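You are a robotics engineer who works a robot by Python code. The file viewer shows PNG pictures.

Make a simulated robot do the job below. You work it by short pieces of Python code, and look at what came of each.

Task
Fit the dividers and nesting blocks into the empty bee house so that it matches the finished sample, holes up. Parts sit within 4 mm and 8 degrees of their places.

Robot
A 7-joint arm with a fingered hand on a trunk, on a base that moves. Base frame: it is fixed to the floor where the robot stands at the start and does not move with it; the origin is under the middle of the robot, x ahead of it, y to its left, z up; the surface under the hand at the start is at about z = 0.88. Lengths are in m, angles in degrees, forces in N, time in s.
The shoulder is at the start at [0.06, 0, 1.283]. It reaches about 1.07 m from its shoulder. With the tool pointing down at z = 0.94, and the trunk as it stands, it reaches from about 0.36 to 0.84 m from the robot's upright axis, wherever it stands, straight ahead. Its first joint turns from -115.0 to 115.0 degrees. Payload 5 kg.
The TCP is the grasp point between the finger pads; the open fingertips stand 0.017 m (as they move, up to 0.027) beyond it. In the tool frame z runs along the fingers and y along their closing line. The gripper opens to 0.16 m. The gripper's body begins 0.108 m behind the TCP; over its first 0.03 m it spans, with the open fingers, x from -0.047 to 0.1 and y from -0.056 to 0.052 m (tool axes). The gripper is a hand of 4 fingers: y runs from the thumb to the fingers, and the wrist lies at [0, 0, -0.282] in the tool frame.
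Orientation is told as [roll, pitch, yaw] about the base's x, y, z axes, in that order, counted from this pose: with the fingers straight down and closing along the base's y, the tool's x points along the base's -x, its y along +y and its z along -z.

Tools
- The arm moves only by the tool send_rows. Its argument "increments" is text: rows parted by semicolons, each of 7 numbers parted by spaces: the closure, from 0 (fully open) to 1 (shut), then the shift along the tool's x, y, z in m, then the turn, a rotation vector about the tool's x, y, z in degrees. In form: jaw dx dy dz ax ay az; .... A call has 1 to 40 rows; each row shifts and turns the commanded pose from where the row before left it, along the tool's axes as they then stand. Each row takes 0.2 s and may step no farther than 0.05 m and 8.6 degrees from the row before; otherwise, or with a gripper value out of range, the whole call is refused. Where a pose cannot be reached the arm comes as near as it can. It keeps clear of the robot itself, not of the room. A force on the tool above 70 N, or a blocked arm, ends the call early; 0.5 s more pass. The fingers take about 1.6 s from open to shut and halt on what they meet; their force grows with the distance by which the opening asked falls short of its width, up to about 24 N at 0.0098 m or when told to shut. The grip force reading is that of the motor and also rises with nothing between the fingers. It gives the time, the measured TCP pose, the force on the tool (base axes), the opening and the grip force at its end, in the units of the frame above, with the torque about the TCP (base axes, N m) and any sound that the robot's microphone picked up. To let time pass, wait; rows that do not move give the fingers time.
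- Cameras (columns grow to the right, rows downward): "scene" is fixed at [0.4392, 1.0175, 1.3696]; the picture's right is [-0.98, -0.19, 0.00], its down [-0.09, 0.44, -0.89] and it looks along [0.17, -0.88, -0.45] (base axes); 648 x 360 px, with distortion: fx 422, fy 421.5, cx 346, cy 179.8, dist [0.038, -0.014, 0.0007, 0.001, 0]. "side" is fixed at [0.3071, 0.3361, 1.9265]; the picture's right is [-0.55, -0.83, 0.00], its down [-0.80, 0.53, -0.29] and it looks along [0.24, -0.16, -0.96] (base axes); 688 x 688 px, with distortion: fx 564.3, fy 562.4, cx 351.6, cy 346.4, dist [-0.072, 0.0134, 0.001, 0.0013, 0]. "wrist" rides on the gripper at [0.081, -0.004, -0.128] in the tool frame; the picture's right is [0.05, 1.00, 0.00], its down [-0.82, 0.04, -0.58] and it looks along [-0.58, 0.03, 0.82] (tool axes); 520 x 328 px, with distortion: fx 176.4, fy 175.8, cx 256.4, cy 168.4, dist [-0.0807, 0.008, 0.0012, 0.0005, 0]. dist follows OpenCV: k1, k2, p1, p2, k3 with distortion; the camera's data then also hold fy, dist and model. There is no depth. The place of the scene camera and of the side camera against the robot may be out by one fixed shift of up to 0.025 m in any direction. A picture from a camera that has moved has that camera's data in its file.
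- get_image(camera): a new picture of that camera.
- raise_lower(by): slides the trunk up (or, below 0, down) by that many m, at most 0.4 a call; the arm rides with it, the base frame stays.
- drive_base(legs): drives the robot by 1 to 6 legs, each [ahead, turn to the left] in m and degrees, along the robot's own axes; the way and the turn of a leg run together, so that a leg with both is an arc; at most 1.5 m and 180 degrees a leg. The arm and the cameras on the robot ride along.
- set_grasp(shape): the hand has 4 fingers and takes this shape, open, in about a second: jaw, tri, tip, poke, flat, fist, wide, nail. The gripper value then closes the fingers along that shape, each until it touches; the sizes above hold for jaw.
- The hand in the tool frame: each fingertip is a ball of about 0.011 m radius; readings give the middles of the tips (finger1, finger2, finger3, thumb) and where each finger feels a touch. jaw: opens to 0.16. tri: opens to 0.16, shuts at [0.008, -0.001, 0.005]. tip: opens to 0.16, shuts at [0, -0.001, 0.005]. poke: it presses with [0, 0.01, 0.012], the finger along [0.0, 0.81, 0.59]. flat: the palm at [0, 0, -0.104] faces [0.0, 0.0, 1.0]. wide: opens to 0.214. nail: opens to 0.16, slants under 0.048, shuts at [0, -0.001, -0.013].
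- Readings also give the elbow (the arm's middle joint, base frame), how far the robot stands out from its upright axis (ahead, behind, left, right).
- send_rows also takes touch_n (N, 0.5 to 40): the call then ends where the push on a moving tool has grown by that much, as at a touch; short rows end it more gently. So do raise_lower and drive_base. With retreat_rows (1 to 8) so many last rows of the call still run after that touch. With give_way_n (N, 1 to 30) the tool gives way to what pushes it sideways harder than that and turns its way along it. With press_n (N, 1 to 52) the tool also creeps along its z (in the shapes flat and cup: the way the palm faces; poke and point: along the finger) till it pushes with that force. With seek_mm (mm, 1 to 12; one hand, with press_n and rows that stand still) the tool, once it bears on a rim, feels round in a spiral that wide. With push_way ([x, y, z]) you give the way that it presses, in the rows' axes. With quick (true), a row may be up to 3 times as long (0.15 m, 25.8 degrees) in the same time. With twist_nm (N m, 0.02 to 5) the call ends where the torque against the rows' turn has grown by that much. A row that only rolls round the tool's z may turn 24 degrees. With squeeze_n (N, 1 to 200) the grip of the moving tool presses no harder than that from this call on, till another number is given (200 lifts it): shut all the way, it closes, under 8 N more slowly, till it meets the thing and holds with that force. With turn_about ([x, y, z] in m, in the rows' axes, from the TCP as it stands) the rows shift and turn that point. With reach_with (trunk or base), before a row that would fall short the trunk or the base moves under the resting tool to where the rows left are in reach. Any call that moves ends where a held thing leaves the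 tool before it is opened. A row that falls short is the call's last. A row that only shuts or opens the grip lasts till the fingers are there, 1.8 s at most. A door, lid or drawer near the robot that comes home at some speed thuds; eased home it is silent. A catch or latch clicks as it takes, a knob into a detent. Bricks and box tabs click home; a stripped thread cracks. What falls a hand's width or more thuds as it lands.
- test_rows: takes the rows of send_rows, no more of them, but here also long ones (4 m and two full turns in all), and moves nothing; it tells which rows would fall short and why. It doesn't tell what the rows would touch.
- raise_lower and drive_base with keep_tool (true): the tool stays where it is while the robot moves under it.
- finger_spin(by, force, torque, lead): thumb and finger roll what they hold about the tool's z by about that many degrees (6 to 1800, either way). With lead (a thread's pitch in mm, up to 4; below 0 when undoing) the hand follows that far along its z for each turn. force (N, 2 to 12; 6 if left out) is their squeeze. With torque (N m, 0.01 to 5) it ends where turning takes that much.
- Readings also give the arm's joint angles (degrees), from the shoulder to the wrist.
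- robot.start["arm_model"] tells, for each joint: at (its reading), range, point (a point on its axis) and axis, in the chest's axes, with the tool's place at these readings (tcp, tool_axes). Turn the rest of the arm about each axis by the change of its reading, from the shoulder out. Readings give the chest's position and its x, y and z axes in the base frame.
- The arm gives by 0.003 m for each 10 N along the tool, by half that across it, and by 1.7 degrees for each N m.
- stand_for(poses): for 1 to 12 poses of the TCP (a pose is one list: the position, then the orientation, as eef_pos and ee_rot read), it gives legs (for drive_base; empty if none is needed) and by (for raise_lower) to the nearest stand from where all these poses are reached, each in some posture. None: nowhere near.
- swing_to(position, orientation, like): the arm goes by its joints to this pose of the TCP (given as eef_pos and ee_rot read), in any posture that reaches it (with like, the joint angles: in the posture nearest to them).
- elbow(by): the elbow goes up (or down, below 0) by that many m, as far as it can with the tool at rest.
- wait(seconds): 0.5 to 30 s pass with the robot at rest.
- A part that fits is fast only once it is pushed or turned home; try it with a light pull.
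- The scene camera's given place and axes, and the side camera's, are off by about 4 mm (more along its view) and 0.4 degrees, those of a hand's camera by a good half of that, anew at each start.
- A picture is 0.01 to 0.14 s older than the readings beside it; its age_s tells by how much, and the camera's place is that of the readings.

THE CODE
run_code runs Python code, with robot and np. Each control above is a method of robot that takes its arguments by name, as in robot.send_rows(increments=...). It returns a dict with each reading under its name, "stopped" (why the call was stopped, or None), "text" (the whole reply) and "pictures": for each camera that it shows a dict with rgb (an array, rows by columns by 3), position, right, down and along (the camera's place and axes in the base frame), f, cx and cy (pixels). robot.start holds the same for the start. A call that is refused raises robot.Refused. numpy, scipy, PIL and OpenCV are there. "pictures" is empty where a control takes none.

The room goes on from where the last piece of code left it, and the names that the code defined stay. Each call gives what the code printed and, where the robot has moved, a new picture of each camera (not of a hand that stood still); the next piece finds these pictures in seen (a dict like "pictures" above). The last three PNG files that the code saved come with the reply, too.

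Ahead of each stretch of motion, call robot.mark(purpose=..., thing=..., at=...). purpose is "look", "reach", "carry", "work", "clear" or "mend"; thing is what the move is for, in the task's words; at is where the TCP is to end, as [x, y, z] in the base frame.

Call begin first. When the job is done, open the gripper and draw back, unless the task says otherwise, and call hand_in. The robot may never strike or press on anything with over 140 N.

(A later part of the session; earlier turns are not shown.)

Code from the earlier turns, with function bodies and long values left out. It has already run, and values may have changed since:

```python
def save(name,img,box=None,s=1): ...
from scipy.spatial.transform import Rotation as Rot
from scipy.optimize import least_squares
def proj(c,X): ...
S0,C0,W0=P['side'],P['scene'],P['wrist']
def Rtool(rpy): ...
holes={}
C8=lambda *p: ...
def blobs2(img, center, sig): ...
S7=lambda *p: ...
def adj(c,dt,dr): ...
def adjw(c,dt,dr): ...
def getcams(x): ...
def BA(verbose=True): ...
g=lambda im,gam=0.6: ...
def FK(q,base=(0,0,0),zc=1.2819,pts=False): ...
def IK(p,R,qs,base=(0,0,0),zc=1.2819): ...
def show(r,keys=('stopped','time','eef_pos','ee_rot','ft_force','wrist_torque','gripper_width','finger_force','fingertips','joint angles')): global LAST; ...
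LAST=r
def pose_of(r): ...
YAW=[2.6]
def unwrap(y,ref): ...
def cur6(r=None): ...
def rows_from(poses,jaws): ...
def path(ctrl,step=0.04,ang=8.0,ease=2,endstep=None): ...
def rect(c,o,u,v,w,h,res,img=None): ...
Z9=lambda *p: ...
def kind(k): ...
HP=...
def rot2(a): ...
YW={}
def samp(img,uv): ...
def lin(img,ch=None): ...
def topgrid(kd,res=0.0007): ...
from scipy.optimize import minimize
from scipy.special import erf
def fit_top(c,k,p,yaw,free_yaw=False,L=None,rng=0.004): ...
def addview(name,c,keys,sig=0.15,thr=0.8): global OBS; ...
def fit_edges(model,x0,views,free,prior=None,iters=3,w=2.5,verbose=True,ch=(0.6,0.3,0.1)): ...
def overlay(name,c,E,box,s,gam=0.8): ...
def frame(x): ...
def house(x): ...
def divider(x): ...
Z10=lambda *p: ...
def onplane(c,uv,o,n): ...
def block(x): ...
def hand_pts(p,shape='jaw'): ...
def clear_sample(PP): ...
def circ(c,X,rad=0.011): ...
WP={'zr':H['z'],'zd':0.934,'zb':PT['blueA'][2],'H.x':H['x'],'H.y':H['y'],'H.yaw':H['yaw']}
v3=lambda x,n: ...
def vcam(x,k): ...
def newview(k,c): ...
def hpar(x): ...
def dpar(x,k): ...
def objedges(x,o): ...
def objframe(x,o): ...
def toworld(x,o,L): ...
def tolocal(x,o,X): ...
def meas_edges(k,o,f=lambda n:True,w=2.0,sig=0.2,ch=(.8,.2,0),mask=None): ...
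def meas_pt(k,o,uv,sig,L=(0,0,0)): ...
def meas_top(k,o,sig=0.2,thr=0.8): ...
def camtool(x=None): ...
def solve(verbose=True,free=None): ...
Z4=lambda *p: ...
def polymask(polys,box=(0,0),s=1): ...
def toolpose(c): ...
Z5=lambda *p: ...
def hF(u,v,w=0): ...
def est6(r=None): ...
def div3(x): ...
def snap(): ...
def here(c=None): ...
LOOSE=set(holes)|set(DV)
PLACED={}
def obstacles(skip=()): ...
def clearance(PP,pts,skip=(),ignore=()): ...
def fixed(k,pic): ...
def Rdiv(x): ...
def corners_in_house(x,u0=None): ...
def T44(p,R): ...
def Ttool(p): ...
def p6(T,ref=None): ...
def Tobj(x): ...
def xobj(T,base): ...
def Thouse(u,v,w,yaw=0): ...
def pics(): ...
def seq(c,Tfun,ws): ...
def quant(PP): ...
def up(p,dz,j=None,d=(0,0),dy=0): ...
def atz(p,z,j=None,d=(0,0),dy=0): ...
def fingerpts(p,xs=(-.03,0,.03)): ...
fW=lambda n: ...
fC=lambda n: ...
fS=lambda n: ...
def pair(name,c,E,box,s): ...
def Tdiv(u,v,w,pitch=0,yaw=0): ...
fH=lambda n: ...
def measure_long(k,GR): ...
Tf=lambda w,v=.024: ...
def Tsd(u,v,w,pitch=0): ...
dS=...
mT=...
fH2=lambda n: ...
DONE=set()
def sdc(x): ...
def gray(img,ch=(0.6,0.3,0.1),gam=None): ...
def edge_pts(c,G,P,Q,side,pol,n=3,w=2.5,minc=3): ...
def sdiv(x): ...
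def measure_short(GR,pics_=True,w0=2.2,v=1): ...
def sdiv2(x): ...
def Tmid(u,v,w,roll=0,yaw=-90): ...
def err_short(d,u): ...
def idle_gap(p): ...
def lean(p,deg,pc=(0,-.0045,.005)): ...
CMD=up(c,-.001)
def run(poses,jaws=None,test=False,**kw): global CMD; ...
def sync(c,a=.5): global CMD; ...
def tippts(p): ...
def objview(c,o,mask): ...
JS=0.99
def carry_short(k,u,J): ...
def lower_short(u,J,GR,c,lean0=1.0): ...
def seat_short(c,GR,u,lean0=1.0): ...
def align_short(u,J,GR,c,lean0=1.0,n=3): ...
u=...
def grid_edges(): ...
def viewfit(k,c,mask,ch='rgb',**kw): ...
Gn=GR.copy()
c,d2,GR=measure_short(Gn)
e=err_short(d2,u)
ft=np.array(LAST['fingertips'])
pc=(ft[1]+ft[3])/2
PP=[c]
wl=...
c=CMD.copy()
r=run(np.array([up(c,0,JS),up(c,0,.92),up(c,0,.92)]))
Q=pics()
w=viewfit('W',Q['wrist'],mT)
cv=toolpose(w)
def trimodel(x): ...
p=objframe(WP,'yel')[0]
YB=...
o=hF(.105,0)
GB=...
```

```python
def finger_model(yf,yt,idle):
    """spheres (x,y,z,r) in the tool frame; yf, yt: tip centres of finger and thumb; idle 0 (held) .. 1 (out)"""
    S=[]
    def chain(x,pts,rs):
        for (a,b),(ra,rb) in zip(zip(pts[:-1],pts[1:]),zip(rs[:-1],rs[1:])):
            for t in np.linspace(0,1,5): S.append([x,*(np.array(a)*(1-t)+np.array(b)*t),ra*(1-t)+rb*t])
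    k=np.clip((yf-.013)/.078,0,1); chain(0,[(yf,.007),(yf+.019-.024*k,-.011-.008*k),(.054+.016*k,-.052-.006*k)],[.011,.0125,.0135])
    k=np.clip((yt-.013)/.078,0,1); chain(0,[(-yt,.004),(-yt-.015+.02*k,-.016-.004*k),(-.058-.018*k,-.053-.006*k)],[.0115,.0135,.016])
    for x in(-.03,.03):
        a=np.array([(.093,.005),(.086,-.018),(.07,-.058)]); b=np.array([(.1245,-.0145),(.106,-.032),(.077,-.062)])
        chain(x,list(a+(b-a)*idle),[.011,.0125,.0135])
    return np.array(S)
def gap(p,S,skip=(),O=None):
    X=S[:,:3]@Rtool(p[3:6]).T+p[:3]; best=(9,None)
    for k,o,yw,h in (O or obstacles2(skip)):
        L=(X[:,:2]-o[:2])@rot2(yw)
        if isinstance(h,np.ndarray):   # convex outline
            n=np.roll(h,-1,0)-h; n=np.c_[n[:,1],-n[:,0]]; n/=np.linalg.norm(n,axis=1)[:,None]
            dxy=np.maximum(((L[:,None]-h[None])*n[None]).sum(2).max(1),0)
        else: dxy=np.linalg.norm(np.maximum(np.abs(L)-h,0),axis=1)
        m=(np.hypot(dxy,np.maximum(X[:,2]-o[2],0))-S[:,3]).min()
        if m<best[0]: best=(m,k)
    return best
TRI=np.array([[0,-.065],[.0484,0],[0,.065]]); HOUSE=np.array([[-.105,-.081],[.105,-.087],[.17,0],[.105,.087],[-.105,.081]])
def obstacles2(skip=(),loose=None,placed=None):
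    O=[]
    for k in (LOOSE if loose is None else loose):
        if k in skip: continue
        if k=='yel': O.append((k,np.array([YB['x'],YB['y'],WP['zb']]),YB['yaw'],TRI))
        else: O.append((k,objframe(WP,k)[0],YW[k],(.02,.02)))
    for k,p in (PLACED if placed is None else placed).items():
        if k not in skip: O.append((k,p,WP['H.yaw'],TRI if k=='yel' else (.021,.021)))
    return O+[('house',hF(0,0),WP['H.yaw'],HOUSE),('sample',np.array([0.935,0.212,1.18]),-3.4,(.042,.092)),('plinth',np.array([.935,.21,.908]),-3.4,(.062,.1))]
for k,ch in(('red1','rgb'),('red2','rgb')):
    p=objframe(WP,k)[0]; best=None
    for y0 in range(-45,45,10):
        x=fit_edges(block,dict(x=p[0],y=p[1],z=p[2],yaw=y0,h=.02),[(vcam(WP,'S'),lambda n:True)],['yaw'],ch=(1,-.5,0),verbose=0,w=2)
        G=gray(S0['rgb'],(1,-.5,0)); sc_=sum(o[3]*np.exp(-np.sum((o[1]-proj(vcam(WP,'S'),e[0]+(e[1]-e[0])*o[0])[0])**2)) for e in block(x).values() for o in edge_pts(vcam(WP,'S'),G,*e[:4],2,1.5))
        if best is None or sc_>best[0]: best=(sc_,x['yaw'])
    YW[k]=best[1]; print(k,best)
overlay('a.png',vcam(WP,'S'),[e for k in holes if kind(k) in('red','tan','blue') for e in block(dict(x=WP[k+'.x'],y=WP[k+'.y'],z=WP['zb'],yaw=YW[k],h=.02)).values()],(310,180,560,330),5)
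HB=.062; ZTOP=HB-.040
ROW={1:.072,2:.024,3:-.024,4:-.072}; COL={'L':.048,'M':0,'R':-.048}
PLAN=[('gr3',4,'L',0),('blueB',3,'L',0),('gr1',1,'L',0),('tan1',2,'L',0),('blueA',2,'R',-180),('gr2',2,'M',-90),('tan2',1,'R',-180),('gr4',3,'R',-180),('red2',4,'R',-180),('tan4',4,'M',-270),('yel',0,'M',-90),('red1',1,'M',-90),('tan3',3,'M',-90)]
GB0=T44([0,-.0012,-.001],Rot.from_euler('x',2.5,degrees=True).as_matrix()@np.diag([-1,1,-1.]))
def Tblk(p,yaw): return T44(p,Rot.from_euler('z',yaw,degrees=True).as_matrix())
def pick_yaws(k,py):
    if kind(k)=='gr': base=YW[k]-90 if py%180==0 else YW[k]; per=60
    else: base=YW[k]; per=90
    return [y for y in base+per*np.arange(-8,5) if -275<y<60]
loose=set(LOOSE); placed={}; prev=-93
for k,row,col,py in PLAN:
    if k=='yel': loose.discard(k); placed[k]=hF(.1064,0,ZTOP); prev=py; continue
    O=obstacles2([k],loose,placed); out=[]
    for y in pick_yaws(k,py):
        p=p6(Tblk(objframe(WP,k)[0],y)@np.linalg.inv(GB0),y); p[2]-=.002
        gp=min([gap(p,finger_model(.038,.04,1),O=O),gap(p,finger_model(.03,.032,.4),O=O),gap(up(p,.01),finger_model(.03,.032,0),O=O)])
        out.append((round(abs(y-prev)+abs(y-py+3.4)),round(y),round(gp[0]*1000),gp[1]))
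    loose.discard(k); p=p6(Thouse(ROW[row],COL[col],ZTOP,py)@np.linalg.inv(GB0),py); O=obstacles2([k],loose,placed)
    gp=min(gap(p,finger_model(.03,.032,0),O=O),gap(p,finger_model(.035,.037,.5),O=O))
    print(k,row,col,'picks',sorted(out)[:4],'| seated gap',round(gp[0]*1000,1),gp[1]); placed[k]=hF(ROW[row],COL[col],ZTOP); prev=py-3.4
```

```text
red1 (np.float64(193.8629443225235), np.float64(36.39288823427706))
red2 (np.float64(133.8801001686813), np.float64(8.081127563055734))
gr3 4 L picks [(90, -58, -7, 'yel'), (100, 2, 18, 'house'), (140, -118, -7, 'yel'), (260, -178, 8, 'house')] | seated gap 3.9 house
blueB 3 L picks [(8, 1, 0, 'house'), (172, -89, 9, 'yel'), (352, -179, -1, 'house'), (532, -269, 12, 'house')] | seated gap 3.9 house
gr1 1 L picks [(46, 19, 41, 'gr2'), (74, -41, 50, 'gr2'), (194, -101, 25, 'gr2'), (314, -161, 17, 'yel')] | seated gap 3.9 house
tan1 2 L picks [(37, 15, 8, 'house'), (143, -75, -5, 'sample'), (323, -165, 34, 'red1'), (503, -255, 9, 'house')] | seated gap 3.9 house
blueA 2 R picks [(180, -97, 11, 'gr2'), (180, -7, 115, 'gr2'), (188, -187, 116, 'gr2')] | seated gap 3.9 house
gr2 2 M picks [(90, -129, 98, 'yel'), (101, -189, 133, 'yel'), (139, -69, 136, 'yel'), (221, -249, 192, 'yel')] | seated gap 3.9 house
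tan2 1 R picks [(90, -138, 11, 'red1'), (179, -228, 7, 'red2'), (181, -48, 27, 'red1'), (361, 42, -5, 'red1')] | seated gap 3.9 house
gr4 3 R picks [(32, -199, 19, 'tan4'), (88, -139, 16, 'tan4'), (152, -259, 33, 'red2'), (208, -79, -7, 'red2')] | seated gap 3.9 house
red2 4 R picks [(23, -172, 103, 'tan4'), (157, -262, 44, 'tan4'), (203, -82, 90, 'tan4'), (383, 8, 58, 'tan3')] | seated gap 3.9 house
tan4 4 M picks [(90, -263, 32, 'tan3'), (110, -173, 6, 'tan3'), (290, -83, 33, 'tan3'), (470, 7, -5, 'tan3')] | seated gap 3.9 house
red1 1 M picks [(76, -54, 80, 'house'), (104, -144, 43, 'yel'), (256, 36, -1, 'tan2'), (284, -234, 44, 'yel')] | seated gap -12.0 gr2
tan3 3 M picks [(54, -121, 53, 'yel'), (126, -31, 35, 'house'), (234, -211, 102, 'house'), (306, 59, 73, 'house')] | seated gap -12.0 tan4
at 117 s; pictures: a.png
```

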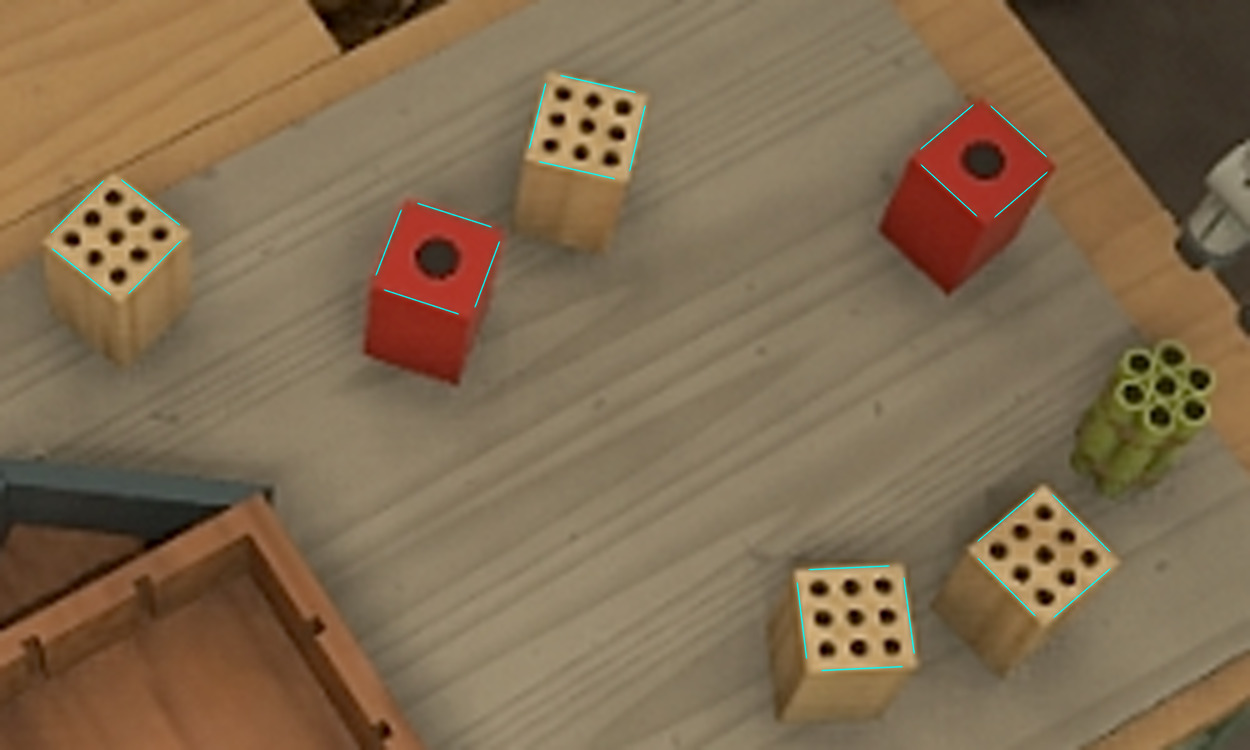

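```python
ROOF=np.array([[.1,-.087],[.105,-.087],[.17,0],[.105,.087],[.1,.087]]); HOUSE=np.array([[-.105,-.081],[.105,-.081],[.105,.081],[-.105,.081]])
_ob2=obstacles2
def obstacles2(skip=(),loose=None,placed=None): return _ob2(skip,loose,placed)+[('roof',hF(0,0),WP['H.yaw'],ROOF)]
def pathgap(PP,skip=(),idle=1,extra=None):
    D=np.concatenate([np.linspace(PP[i],PP[i+1],3,endpoint=False) for i in range(len(PP)-1)]+[PP[-1:]]); O=obstacles2(skip); best=(9,)
    for i,p in enumerate(D):
        h=.08*(1-p[6])+.011 if len(p)>6 else .031
        S=finger_model(h,h+.002,idle)
        if extra is not None: S=np.r_[S,extra]
        m=gap(p,S,O=O)
        if m[0]<best[0]: best=(m[0],m[1],i/3)
    return round(best[0]*1000,1),best[1],round(best[2],1)
JO=.66
def to_block(k,yaw,jfrom,hover=0.,zc=1.01,lift=.035,go=True):
    c=CMD.copy(); tg=p6(Tblk(objframe(WP,k)[0],yaw)@np.linalg.inv(GB0),yaw)
    dv=tg[:2]-c[:2]; L=np.linalg.norm(dv); dv/=L; dy=tg[5]-c[5]
    mid=atz(c,zc+.01,JO,dv*min(.03,L*.2),dy*.08); mid[3:5]=(c[3:5]+tg[3:5])/2
    PP=quant(path([up(c,0,jfrom),up(c,lift,jfrom),mid,atz(tg,zc+.01,JO,-dv*min(.035,L*.2),-dy*.08),up(tg,max(.04,hover+.012),JO),up(tg,hover,JO)],step=.04))
    print(k,'rows',len(PP)-1,'gap',pathgap(PP[2:],skip=[k]),'to the block itself',pathgap(PP[2:-3]))
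    if go:
        robot.mark(purpose='reach',thing=NAME[kind(k)],at=list(tg[:3])); r=run(PP); show(r,('stopped','eef_pos','ee_rot','gripper_width','joint angles'))
    return tg
NAME={'gr':'tube bundle','blue':'blue nesting block','tan':'plain nesting block','red':'red nesting block','yel':'yellow gable block'}
def centre_on(k,tg):
    """correct the grasp from the wrist picture; returns the tool's pose in the world model"""
    cam=snap(); w=adjw(cam,v3(WP,'Mt'),v3(WP,'Mr')); p=objframe(WP,k)[0]
    q,yw,s=fit_top(w,k,p,YW[k],free_yaw=kind(k)!='red'); c=toolpose(w); c[5]=unwrap(c[5],YAW[0]); c[:2]-=(q-p)[:2]
    print('top seen off by',((q-p)[:2]*1000).round(1),round(yw-YW[k],1),round(s,2)); return c,s
k='gr3'; tg=to_block(k,YW[k]-90+120,.92,hover=.028)
c,s=centre_on(k,tg); sync(c,.3); print(c,tg)
save('a.png',g(snap()['rgb'],.7),(160,60,360,230),6)
```

```text
gr3 rows 16 gap (np.float64(17.9), 'house', 0.0) to the block itself (np.float64(17.9), 'house', 0.0)
stopped=None | eef_pos=[0.6972, 0.2991, 0.9821] | ee_rot=[2.6, 0.0, 2.0] | gripper_width=0.0541 | joint angles=[-20.5, 39.1, -12.9, 94.6, -0.2, 55.4, -103.4]
top seen off by [ 1.1 -1.2] 0.1 0.94
seen - commanded [-1.6  0.4  1.7  0.1  0.   0.1]
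[0.6955 0.3    0.9822 2.585  0.0007 1.8769] [0.6971 0.2997 0.9525 2.5    0.     1.8   ]
at 120 s; pictures: scene, wrist, side, a.png
```

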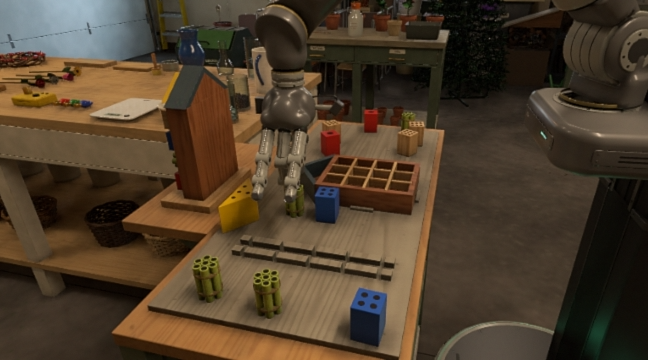

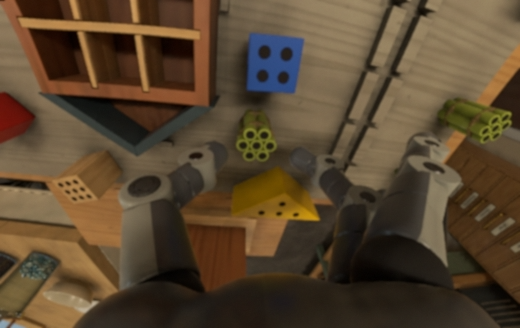

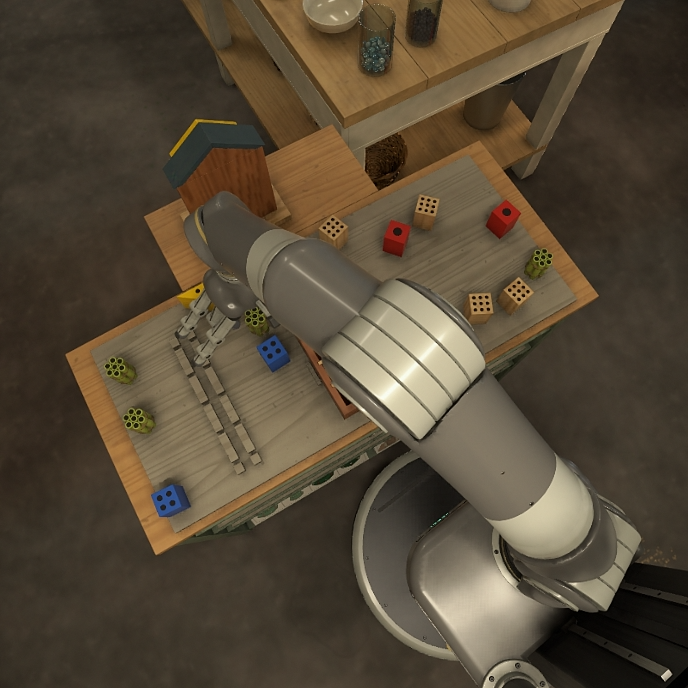

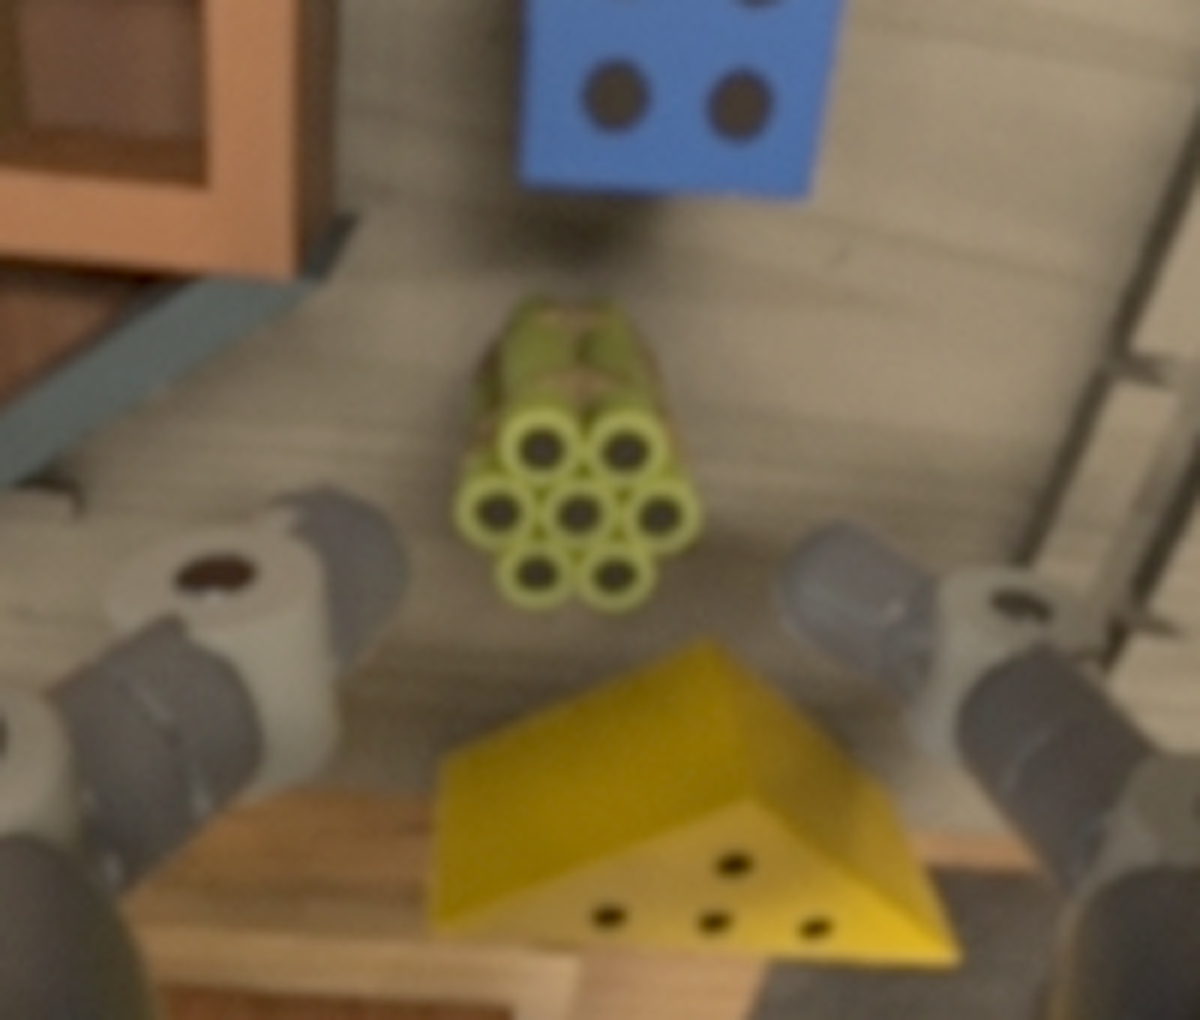

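```python
import inspect
P=pics(); save('w.png',P['wrist']['rgb'],(0,0,520,328),2.5); save('s.png',P['side']['rgb'],(0,0,688,688),1.5); save('c.png',P['scene']['rgb'],(0,0,648,360),2)
```

```text
at 120 s; pictures: w.png, s.png, c.png
```

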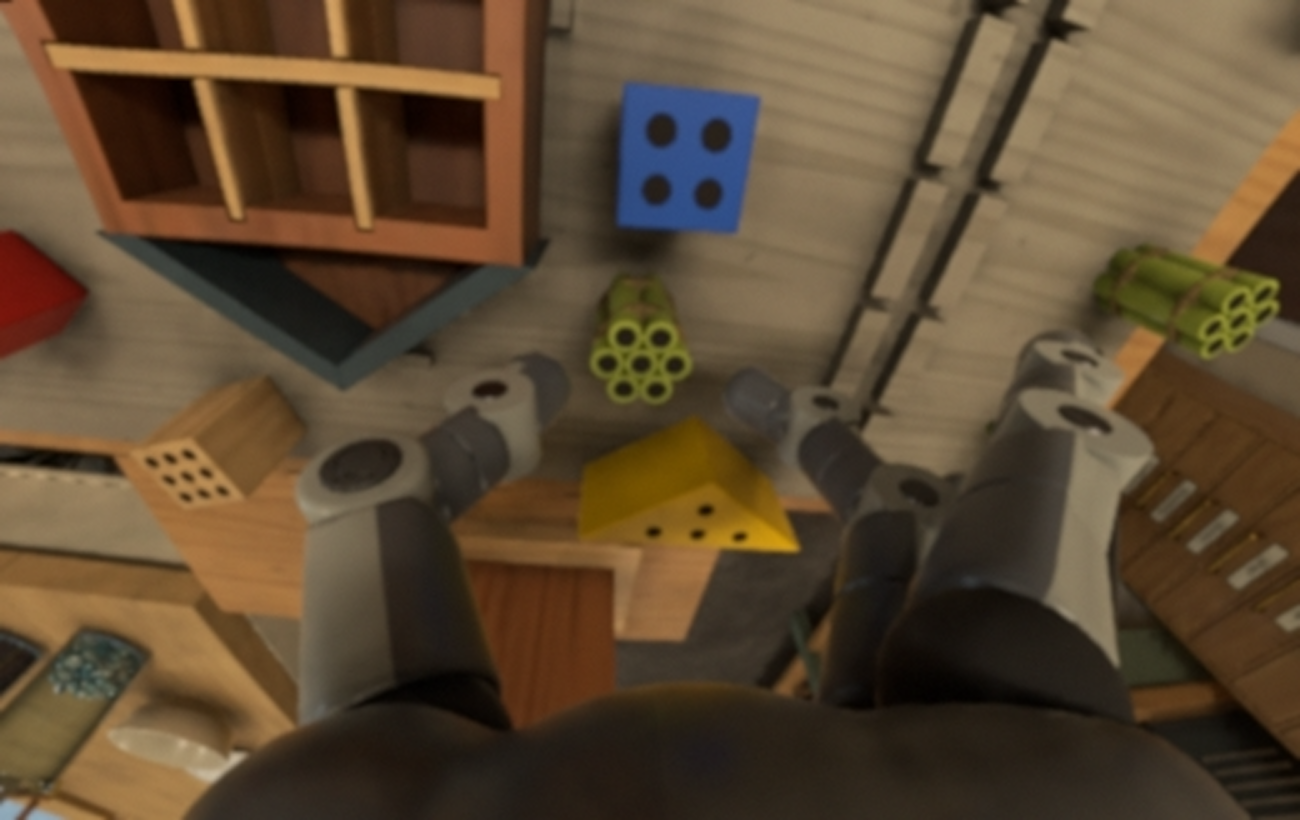

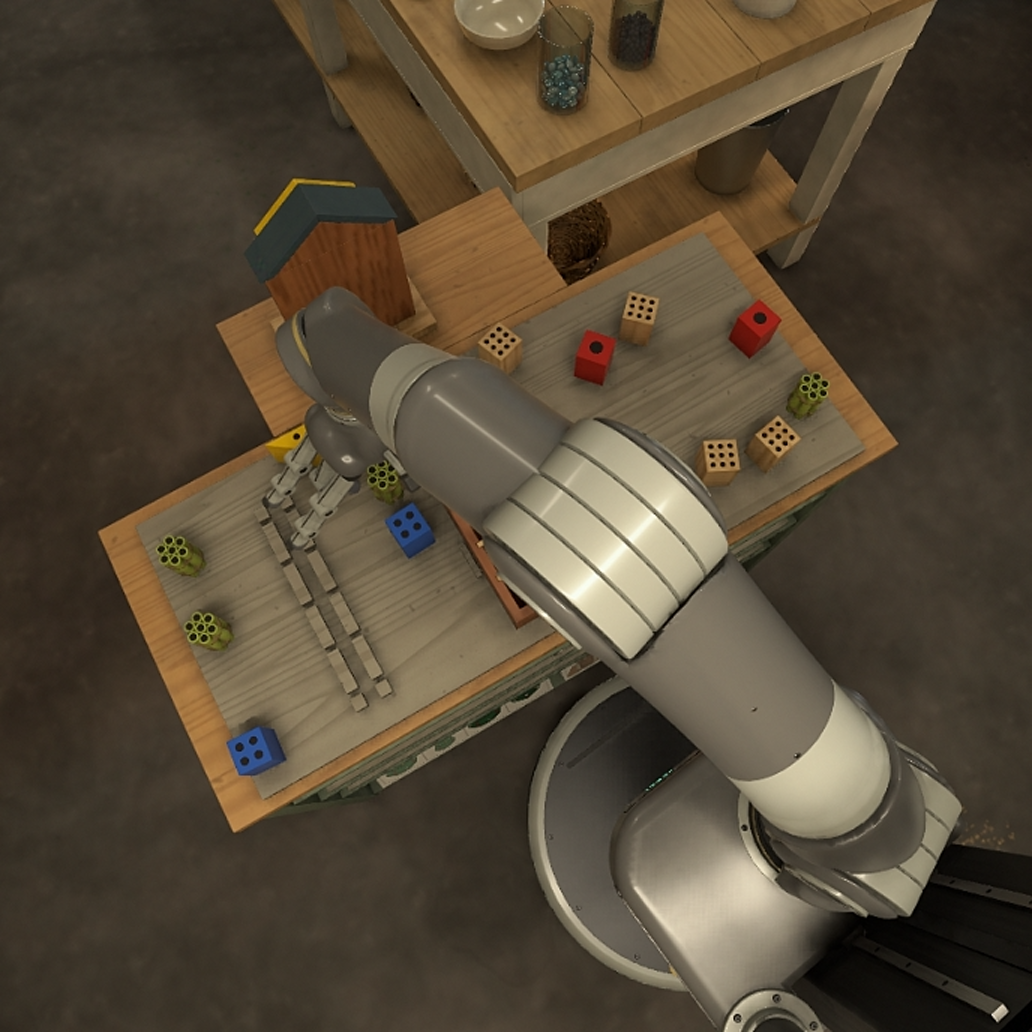

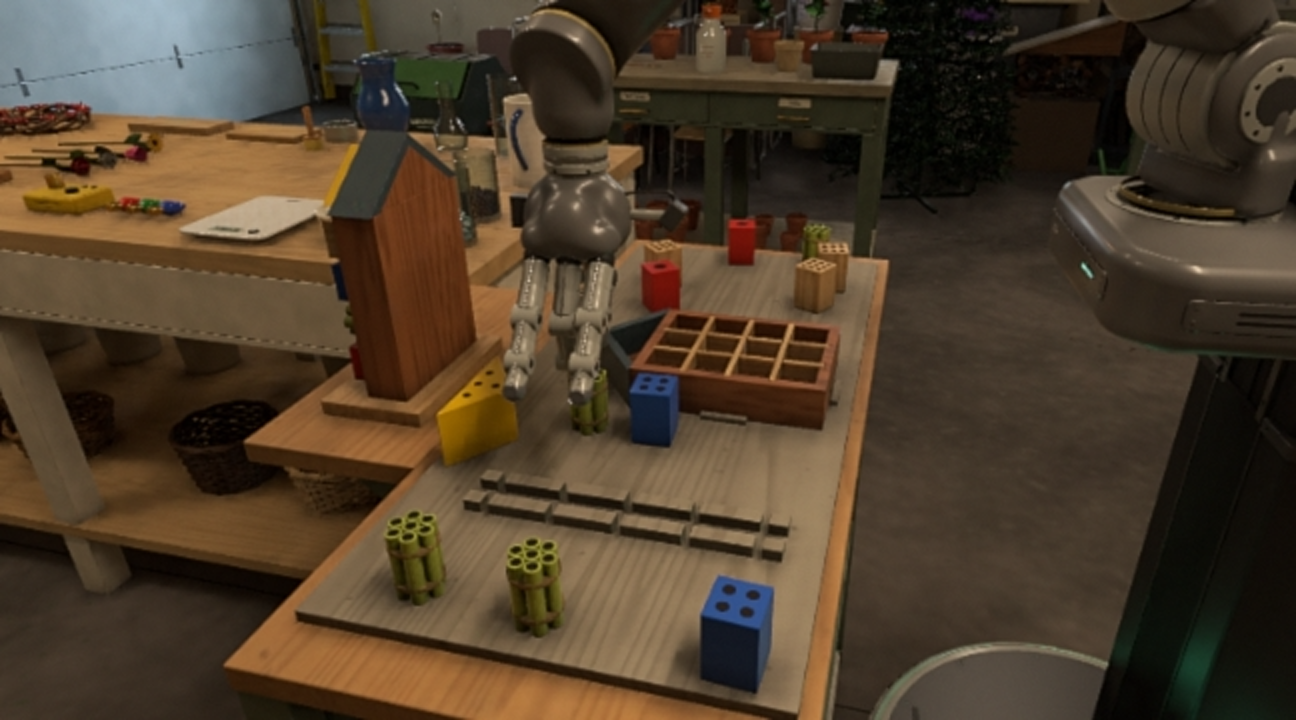

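```python
PP=path([up(c,0,JO),up(tg,.014,JO),up(tg,0,JO)],step=.015,ease=1)
PP=np.r_[PP,[up(tg,0,1.0)],[up(tg,0,1.0)]]
r=run(PP,squeeze_n=12); show(r); print(r['text'][-900:])
P=pics(); save('w.png',P['wrist']['rgb'],(130,60,390,260),4); save('c.png',P['scene']['rgb'],(230,130,370,250),6)
print(here(P['wrist']),CMD)
```

```text
stopped=None | time=123.0 | eef_pos=[0.6987, 0.2999, 0.9509] | ee_rot=[2.6, 0.0, 2.0] | ft_force=[0.9, -0.5, -0.4] | wrist_torque=[0.0, -0.02, -0.02] | gripper_width=0.0352 | finger_force=11.8 | fingertips=[[0.0295, 0.1086, -0.0026], [-0.0002, 0.0289, 0.0057], [-0.0297, 0.1077, -0.0004], [-0.0001, -0.0293, 0.004]] | joint angles=[-19.8, 42.0, -11.9, 94.4, 1.3, 52.1, -102.8]
time: 123.0
eef_pos: [0.6987, 0.2999, 0.9509]
ee_rot: [2.6, 0.0, 2.0]
ft_force: [0.9, -0.5, -0.4]
mean force: [0.07, -0.03, -0.03]
wrist_torque: [0.0, -0.02, -0.02]
gripper_width: 0.0352
finger_force: 11.8
shape: tip
fingertips: [[0.0295, 0.1086, -0.0026], [-0.0002, 0.0289, 0.0057], [-0.0297, 0.1077, -0.0004], [-0.0001, -0.0293, 0.004]]
touch: [-, [-0.0003, 0.0212, 0.0049], -, [-0.0015, -0.0191, 0.0055]]
joint angles: [-19.8, 42.0, -11.9, 94.4, 1.3, 52.1, -102.8]
elbow: [0.3969, 0.2498, 1.4883]
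joints allow a turn about the tool's z of: [340.0, -100.0]
trunk travel left (down, up): [-0.833, 0.157]
robot x, y, heading: [0.0679, 0.1431, 2.7]
stands out: [0.692, 0.302, 0.345, 0.345]
chest position: [0.0687, 0.1452, 1.2237]
chest axes: [[0.9989, 0.0459, -0.0001], [-0.0459, 0.9989, -0.0001], [0.0001, 0.0001, 1.0]]
[0.6983 0.2997 0.952  2.6679 0.058  1.8161] [ 0.6982  0.2994  0.9513  2.4405 -0.0005  1.7462]
at 123 s; pictures: scene, wrist, side, w.png, c.png
```

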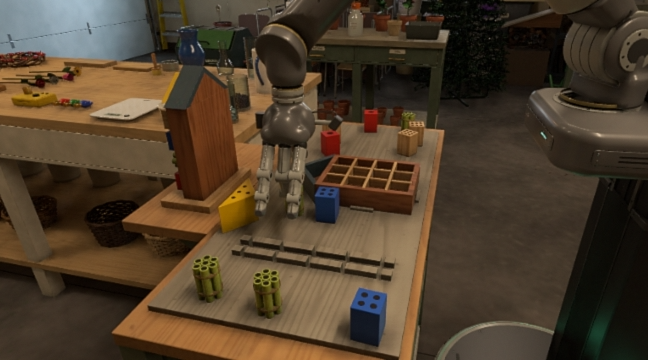

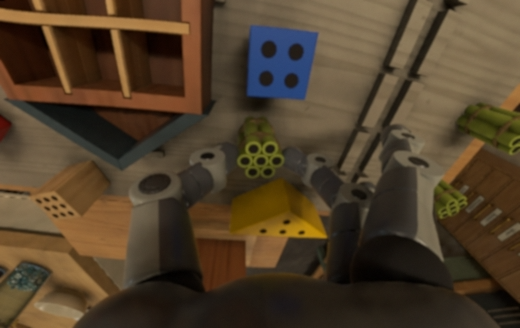

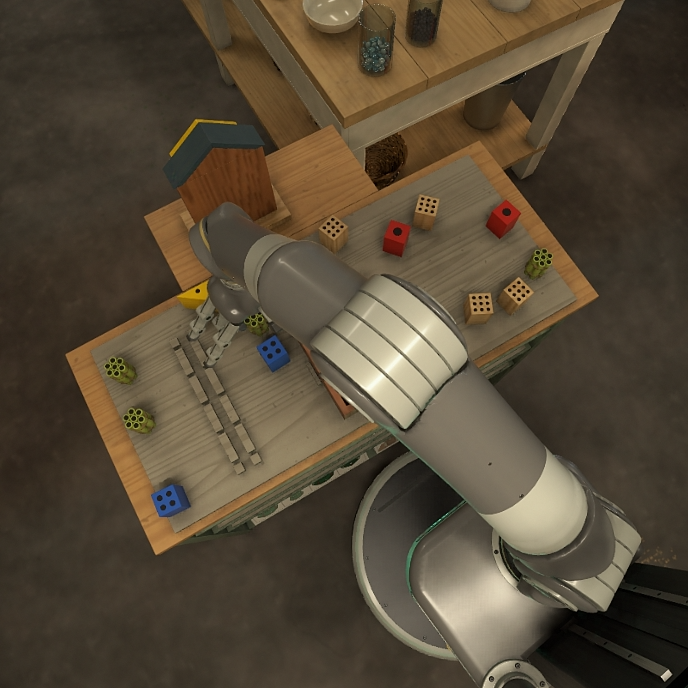

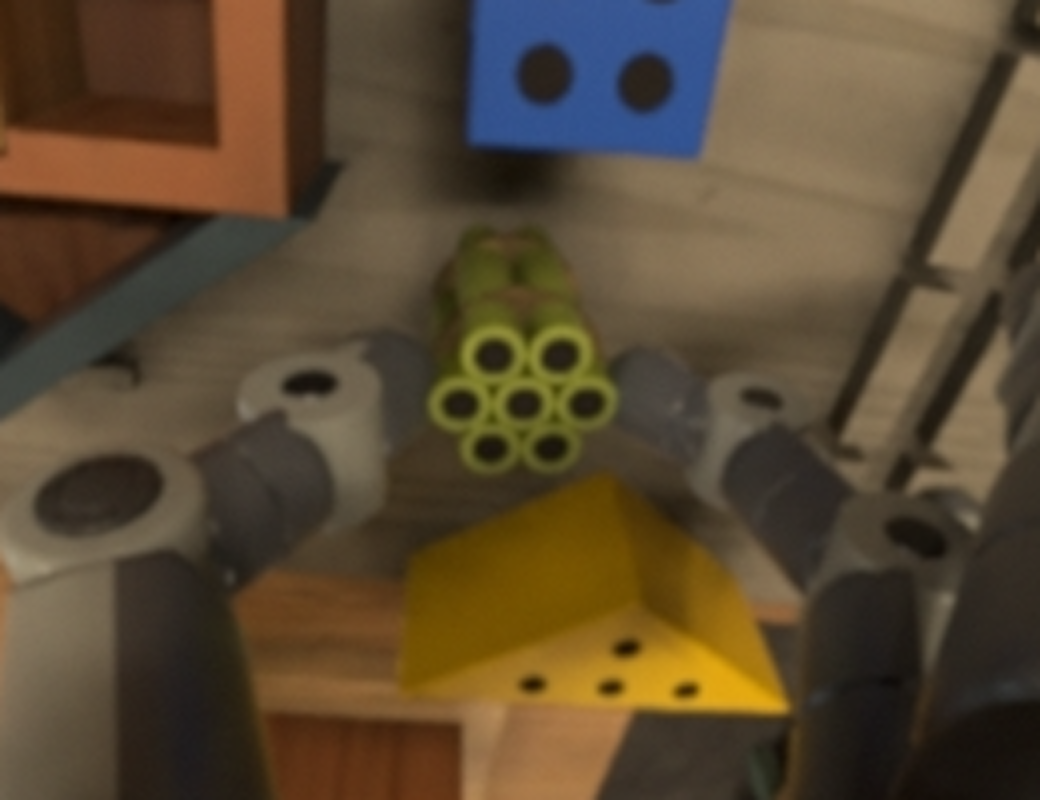

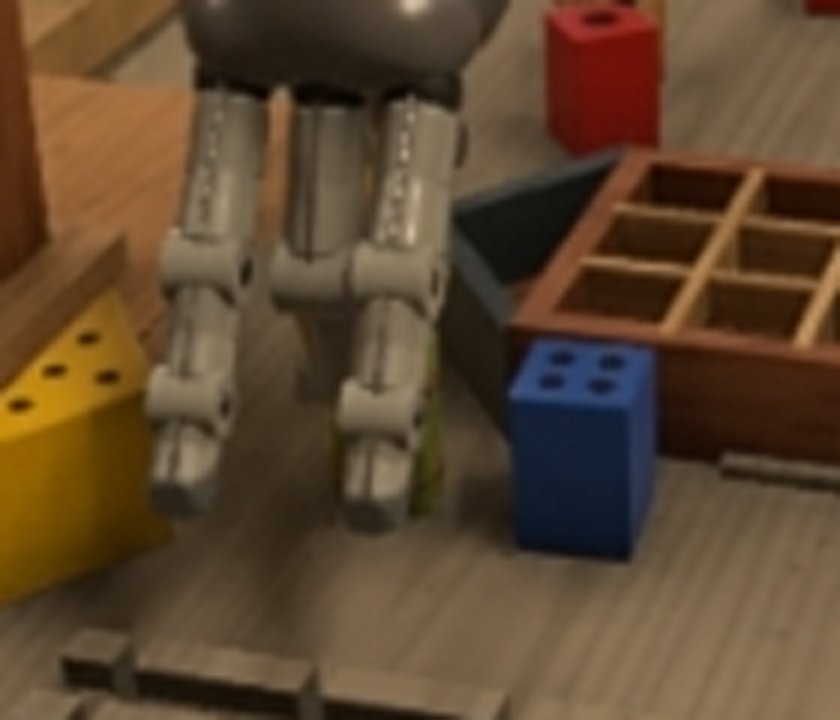

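```python
print(HP, HB, ZTOP, ROW, COL, PLAN)
def blkmodel(kd,eye,r_t=.0066):
    """edges of a block whose top centre and axes are given by x; eye: the camera's place in the same frame"""
    def model(x):
        T=Tobj(x); R=T[:3,:3]; F=lambda a,b,w=0: T[:3,3]+R@np.array([a,b,w]); e=R.T@(eye-T[:3,3]); E={}
        H=x.get('H',HB); P_,rad=HP[kd]; rad=x.get('rad',rad)
        nseg=12 if kd=='red' else 6 if kd!='tan' else 4
        for i,p in enumerate(P_):
            for j in range(nseg):
                a=2*np.pi*j/nseg; n=np.array([np.cos(a),np.sin(a)]); t=np.array([-n[1],n[0]])*rad*.25
                E[f'h{i}_{j}']=(F(*(p+n*rad-t)),F(*(p+n*rad+t)),R@np.r_[n,0],1,1)
        if kd=='gr':
            r=x.get('rt',r_t); o=np.argsort(np.linalg.norm(P_-e[:2],axis=1))[:2]
            for i in o:
                p=P_[i]; d=e[:2]-p; a0=np.arctan2(d[1],d[0])
                for j,da in enumerate((-45,-15,15,45)):
                    a=a0+np.radians(da); n=np.array([np.cos(a),np.sin(a)]); t=np.array([-n[1],n[0]])*r*.15
                    E[f'b{i}_{j}']=(F(*(p+n*r-t),-H),F(*(p+n*r+t),-H),-R@np.r_[n,0],0,1)
            d=e[:2]/np.linalg.norm(e[:2]); tt=np.array([-d[1],d[0]])
            for sg in(1,-1):
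                i=np.argmax(sg*(P_@tt)); p=P_[i]; dd=e[:2]-p; L=np.linalg.norm(dd); a=np.arctan2(dd[1],dd[0])+sg*np.arccos(r/L); n=np.array([np.cos(a),np.sin(a)])
                E[f'v{sg}']=(F(*(p+n*r),-.028),F(*(p+n*r),-H+.003),-R@np.r_[n,0],0,3)
        else:
            h=x.get('h',.02)
            for i in range(4):
                n=rot2(90*i)@[1,0]; t=rot2(90*i)@[0,1]
                E[f't{i}']=(F(*(n*h-t*.017)),F(*(n*h+t*.017)),-R@np.r_[n,0],0,4)
                if n@e[:2]>.04:
                    E['bot']=(F(*(n*h-t*.017),-H),F(*(n*h+t*.017),-H),-R@np.r_[n,0],0,5)
                    for sg in(1,-1): E[f'v{sg}']=(F(*(n*h+sg*t*h),-.006),F(*(n*h+sg*t*h),-H+.006),-sg*R@np.r_[t,0],0,4)
        return E
    return model
FL=np.diag([-1,1,-1.,1])   # upright frame riding with the tool
def upcam(pic):
    ct=camtool(); cc=dict(ct); M=FL[:3,:3]
    for kk in('position','right','down','along'): cc[kk]=M@np.array(ct[kk])
    cc['rgb']=pic['rgb']; return cc
def heldfit(k,pic,x0,free=('x','y','z','roll','pitch','yaw'),w=1.6,verbose=True,f=lambda n:True,sz=.0015):
    cc=upcam(pic); m=blkmodel(kind(k),cc['position'])
    pr={'z':(x0['z'],sz),'roll':(x0['roll'],3),'pitch':(x0['pitch'],3)}
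    x=fit_edges(m,x0,[(cc,f)],list(free),pr,w=w,verbose=verbose,ch='rgb'); return x,cc,m
x0=xobj(FL@GB0@Tblk([0,0,0],90),{}); print(x0)
cc=upcam(P['wrist']); m=blkmodel('gr',cc['position'])
x,cc,m=heldfit('gr3',P['wrist'],x0,free=('x','y','z','roll','pitch','yaw'),verbose=2)
pair('w.png',cc,m(x),(225,105,300,190),9)
```

```text
{'blue': (array([[-0.0083, -0.0083],
       [-0.0083,  0.0083],
       [ 0.0083, -0.0083],
       [ 0.0083,  0.0083]]), 0.0047), 'tan': (array([[-0.0118, -0.0118],
       [-0.0118,  0.    ],
       [-0.0118,  0.0118],
       [ 0.    , -0.0118],
       [ 0.    ,  0.    ],
       [ 0.    ,  0.0118],
       [ 0.0118, -0.0118],
       [ 0.0118,  0.    ],
       [ 0.0118,  0.0118]]), 0.0028), 'red': (array([[0., 0.]]), 0.0075), 'gr': (array([[ 0.    ,  0.    ],
       [ 0.0132,  0.    ],
       [ 0.0066,  0.0114],
       [-0.0066,  0.0114],
       [-0.0132,  0.    ],
       [-0.0066, -0.0114],
       [ 0.0066, -0.0114]]), 0.0043), 'yel': (array([[-0.0047, -0.0238],
       [-0.0047,  0.    ],
       [-0.0047,  0.0238],
       [ 0.0141,  0.    ]]), 0.0036)} 0.062 0.022 {1: 0.072, 2: 0.024, 3: -0.024, 4: -0.072} {'L': 0.048, 'M': 0, 'R': -0.048} [('gr3', 4, 'L', 0), ('blueB', 3, 'L', 0), ('gr1', 1, 'L', 0), ('tan1', 2, 'L', 0), ('blueA', 2, 'R', -180), ('gr2', 2, 'M', -90), ('tan2', 1, 'R', -180), ('gr4', 3, 'R', -180), ('red2', 4, 'R', -180), ('tan4', 4, 'M', -270), ('yel', 0, 'M', -90), ('red1', 1, 'M', -90), ('tan3', 3, 'M', -90)]
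{'x': np.float64(0.0), 'y': np.float64(-0.0012), 'z': np.float64(0.001), 'roll': np.float64(0.0), 'pitch': np.float64(2.5000000000000098), 'yaw': np.float64(90.0)}
x=-0.0021(0.0006) y=-0.0015(0.0001) z=0.0046(0.0009) roll=-1.0382(0.3281) pitch=2.4404(0.1996) yaw=89.5766(0.4493) n 48 rms px 0.64
  view 0 {'h0_1': [0.08], 'h0_2': [-0.5], 'h0_3': [0.22], 'h0_4': [-0.93], 'h0_5': [-0.19], 'h1_1': [-0.53], 'h1_2': [-0.85], 'h1_3': [0.22], 'h1_4': [-0.27], 'h1_5': [0.36], 'h2_1': [-0.36], 'h2_3': [0.2], 'h2_4': [-0.93], 'h2_5': [-0.16], 'h3_0': [-1.6], 'h3_1': [0.29], 'h3_2': [-1.12], 'h3_3': [-0.56], 'h3_4': [1.25], 'h3_5': [-0.91], 'h4_1': [0.6], 'h4_2': [-0.66], 'h4_3': [-0.29], 'h4_4': [1.34], 'h4_5': [-0.83], 'h5_1': [0.39], 'h5_2': [-0.03], 'h5_3': [-0.06], 'h5_5': [-0.42], 'h6_1': [-0.14], 'h6_2': [-0.62], 'h6_3': [0.39], 'h6_4': [-0.87], 'h6_5': [0.42], 'b3_0': [0.14], 'b3_1': [-0.41], 'b3_2': [0.17], 'b3_3': [-0.0], 'b2_0': [0.64], 'b2_1': [-0.04], 'b2_2': [0.48], 'b2_3': [-0.67], 'v1': [-0.33, -0.4, -0.02], 'v-1': [-0.91, -1.31, -0.2]}
at 123 s; pictures: w.png
```

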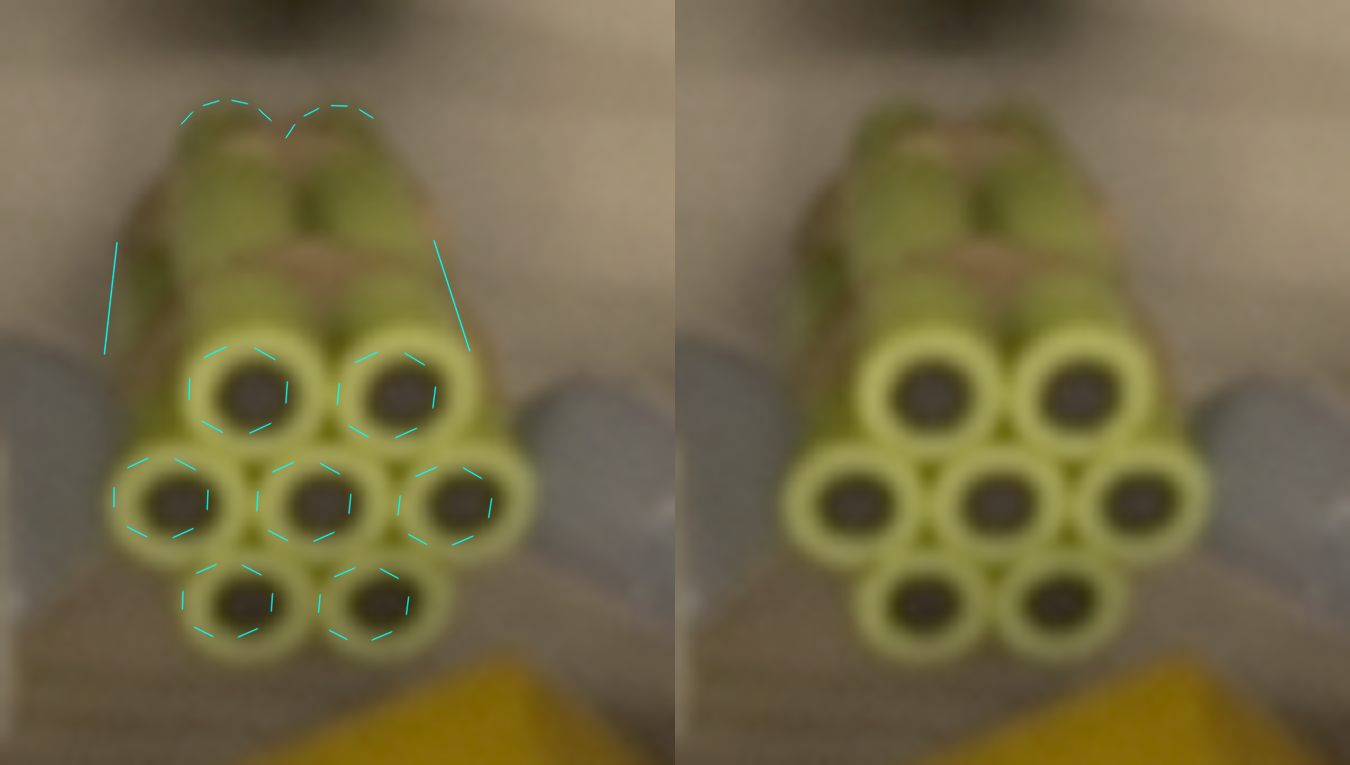

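```python
def holes_uv(cc,k,T,rng=.004):
    """image centres of the holes of a top face near pose T"""
    kd=kind(k); P_,rad=HP[kd]; L=lin(cc['rgb']); G,d=topgrid(kd); R=T[:3,:3]
    bl=np.linalg.norm(T[:3,3]-cc['position'])/cc['f']; Tm=erf(d/bl/1.41); Tm=Tm-Tm.mean(); Tm/=np.linalg.norm(Tm)
    W=lambda Q,x: np.c_[Q@rot2(x[2]).T+x[:2]/1000,np.zeros(len(Q))]@R.T+T[:3,3]
    def cost(x):
        v=samp(L,proj(cc,W(G,x))); v=v-v.mean(); return -(v@Tm)/(np.linalg.norm(v)+1e-9)
    gs=[np.array([i,j,0.]) for i in np.arange(-rng*1000,rng*1000+.1,1.5) for j in np.arange(-rng*1000,rng*1000+.1,1.5)]
    x=min(gs,key=cost); s=minimize(lambda x:cost(x)+(1e-3*x[2]**2 if kd=='red' else 0),x,method='Nelder-Mead',options=dict(xatol=.01,fatol=1e-6,initial_simplex=np.r_[[x],x+np.eye(3)])); x=s.x
    ro={'gr':.0055,'tan':.0056,'blue':.0078,'red':.012,'yel':.007}[kd]
    u=np.arange(-ro,ro+1e-9,ro/14); Q=np.array(np.meshgrid(u,u)).reshape(2,-1).T; Q=Q[np.linalg.norm(Q,axis=1)<=ro]; Q-=Q.mean(0); out=[]
    for p in P_:
        o=p.copy()
        for it in range(12):
            v=samp(L,proj(cc,W(Q+o,x))); lo,hi=np.percentile(v,[3,85]); w=np.clip((hi-v)/(hi-lo),0.2,.9)-.2; o=o+(w@Q)/w.sum()
        out.append(proj(cc,W(o[None],x))[0])
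    T2=T@Tblk([x[0]/1000,x[1]/1000,0],x[2])
    return np.array(out),T2,-s.fun
def heldfit(k,pic,x0,free=('x','y','z','roll','pitch','yaw'),w=1.8,verbose=True,f=lambda n:True,sz=.0015,cc=None,st=3):
    cc=cc or upcam(pic); kd=kind(k); m=(yelmodel if kd=='yel' else blkmodel)(kd,cc['position']); P_=np.c_[HP[kd][0],np.zeros(len(HP[kd][0]))]
    U,T2,sc=holes_uv(cc,k,Tobj(x0)); x=xobj(T2,x0); G=gray(cc['rgb'],'rgb'); free=list(free)
    pr={'z':(x0['z'],sz),'roll':(x0['roll'],st),'pitch':(x0['pitch'],st)}
    for it in range(4):
        E=m(x); M=[]
        for nm,(A,B,sd,pol,n) in E.items():
            if nm[0]!='h' and f(nm):
                for t,uv,nr,gq in edge_pts(cc,G,A,B,sd,pol,n,w if it<2 else 1.2): M.append((nm,t,uv,nr))
        def res(v):
            y=dict(x); y.update(zip(free,v)); E=m(y); T=Tobj(y)
            r=[(proj(cc,E[nm][0]+(E[nm][1]-E[nm][0])*t)[0]-uv)@nr/.25 for nm,t,uv,nr in M]
            return np.r_[r,((proj(cc,P_@T[:3,:3].T+T[:3,3])-U)/.1).ravel(),[(y[q]-a)/s for q,(a,s) in pr.items()]]
        s=least_squares(res,[x[q] for q in free],loss='soft_l1',x_scale='jac'); x.update(zip(free,s.x))
    if verbose:
        sd=np.sqrt(np.diag(np.linalg.pinv(s.jac.T@s.jac)))
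        print(k,' '.join(f"{q}={x[q]*(1000 if q in 'xyzhHrt' else 1):.2f}({e*(1000 if q in 'xyzhHrt' else 1):.2f})" for q,e in zip(free,sd)),'score %.2f'%sc,'n',len(M),'rms edges %.2f holes %.2f'%(.25*np.sqrt(np.mean(s.fun[:len(M)]**2)),.1*np.sqrt(np.mean(s.fun[len(M):-3]**2))))
        if verbose>1:
            d={}
            for mm,q in zip(M,s.fun): d.setdefault(mm[0],[]).append(round(float(q)*.25,2))
            print('  ',d)
    return x,cc,m
x,cc,m=heldfit('gr3',P['wrist'],x0,verbose=2)
pair('w.png',cc,m(x),(225,105,300,190),9)
Tb=Ttool(here(P['wrist']))@FL@Tobj(x); print(xobj(Tb,{}))
print(objframe(WP,'gr3')[0])
```

```text
gr3 x=-2.04(0.21) y=0.50(0.04) z=5.15(0.34) roll=-0.50(0.19) pitch=4.52(0.21) yaw=90.67(0.19) score 0.87 n 12 rms edges 0.34 holes 0.05
   {'b3_0': [0.19], 'b3_1': [-0.37], 'b3_2': [0.02], 'b3_3': [-0.51], 'b2_0': [0.54], 'b2_1': [-0.32], 'b2_2': [0.23], 'b2_3': [0.18], 'v1': [0.36, 0.18, -0.4], 'v-1': [-0.39]}
{'x': np.float64(0.6962774111811594), 'y': np.float64(0.29991045794876253), 'z': np.float64(0.9572034973136673), 'roll': np.float64(-0.4745007112485863), 'pitch': np.float64(1.8484147496327192), 'yaw': np.float64(92.48301184533823)}
[0.6971 0.2984 0.9535]
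at 123 s; pictures: w.png
```

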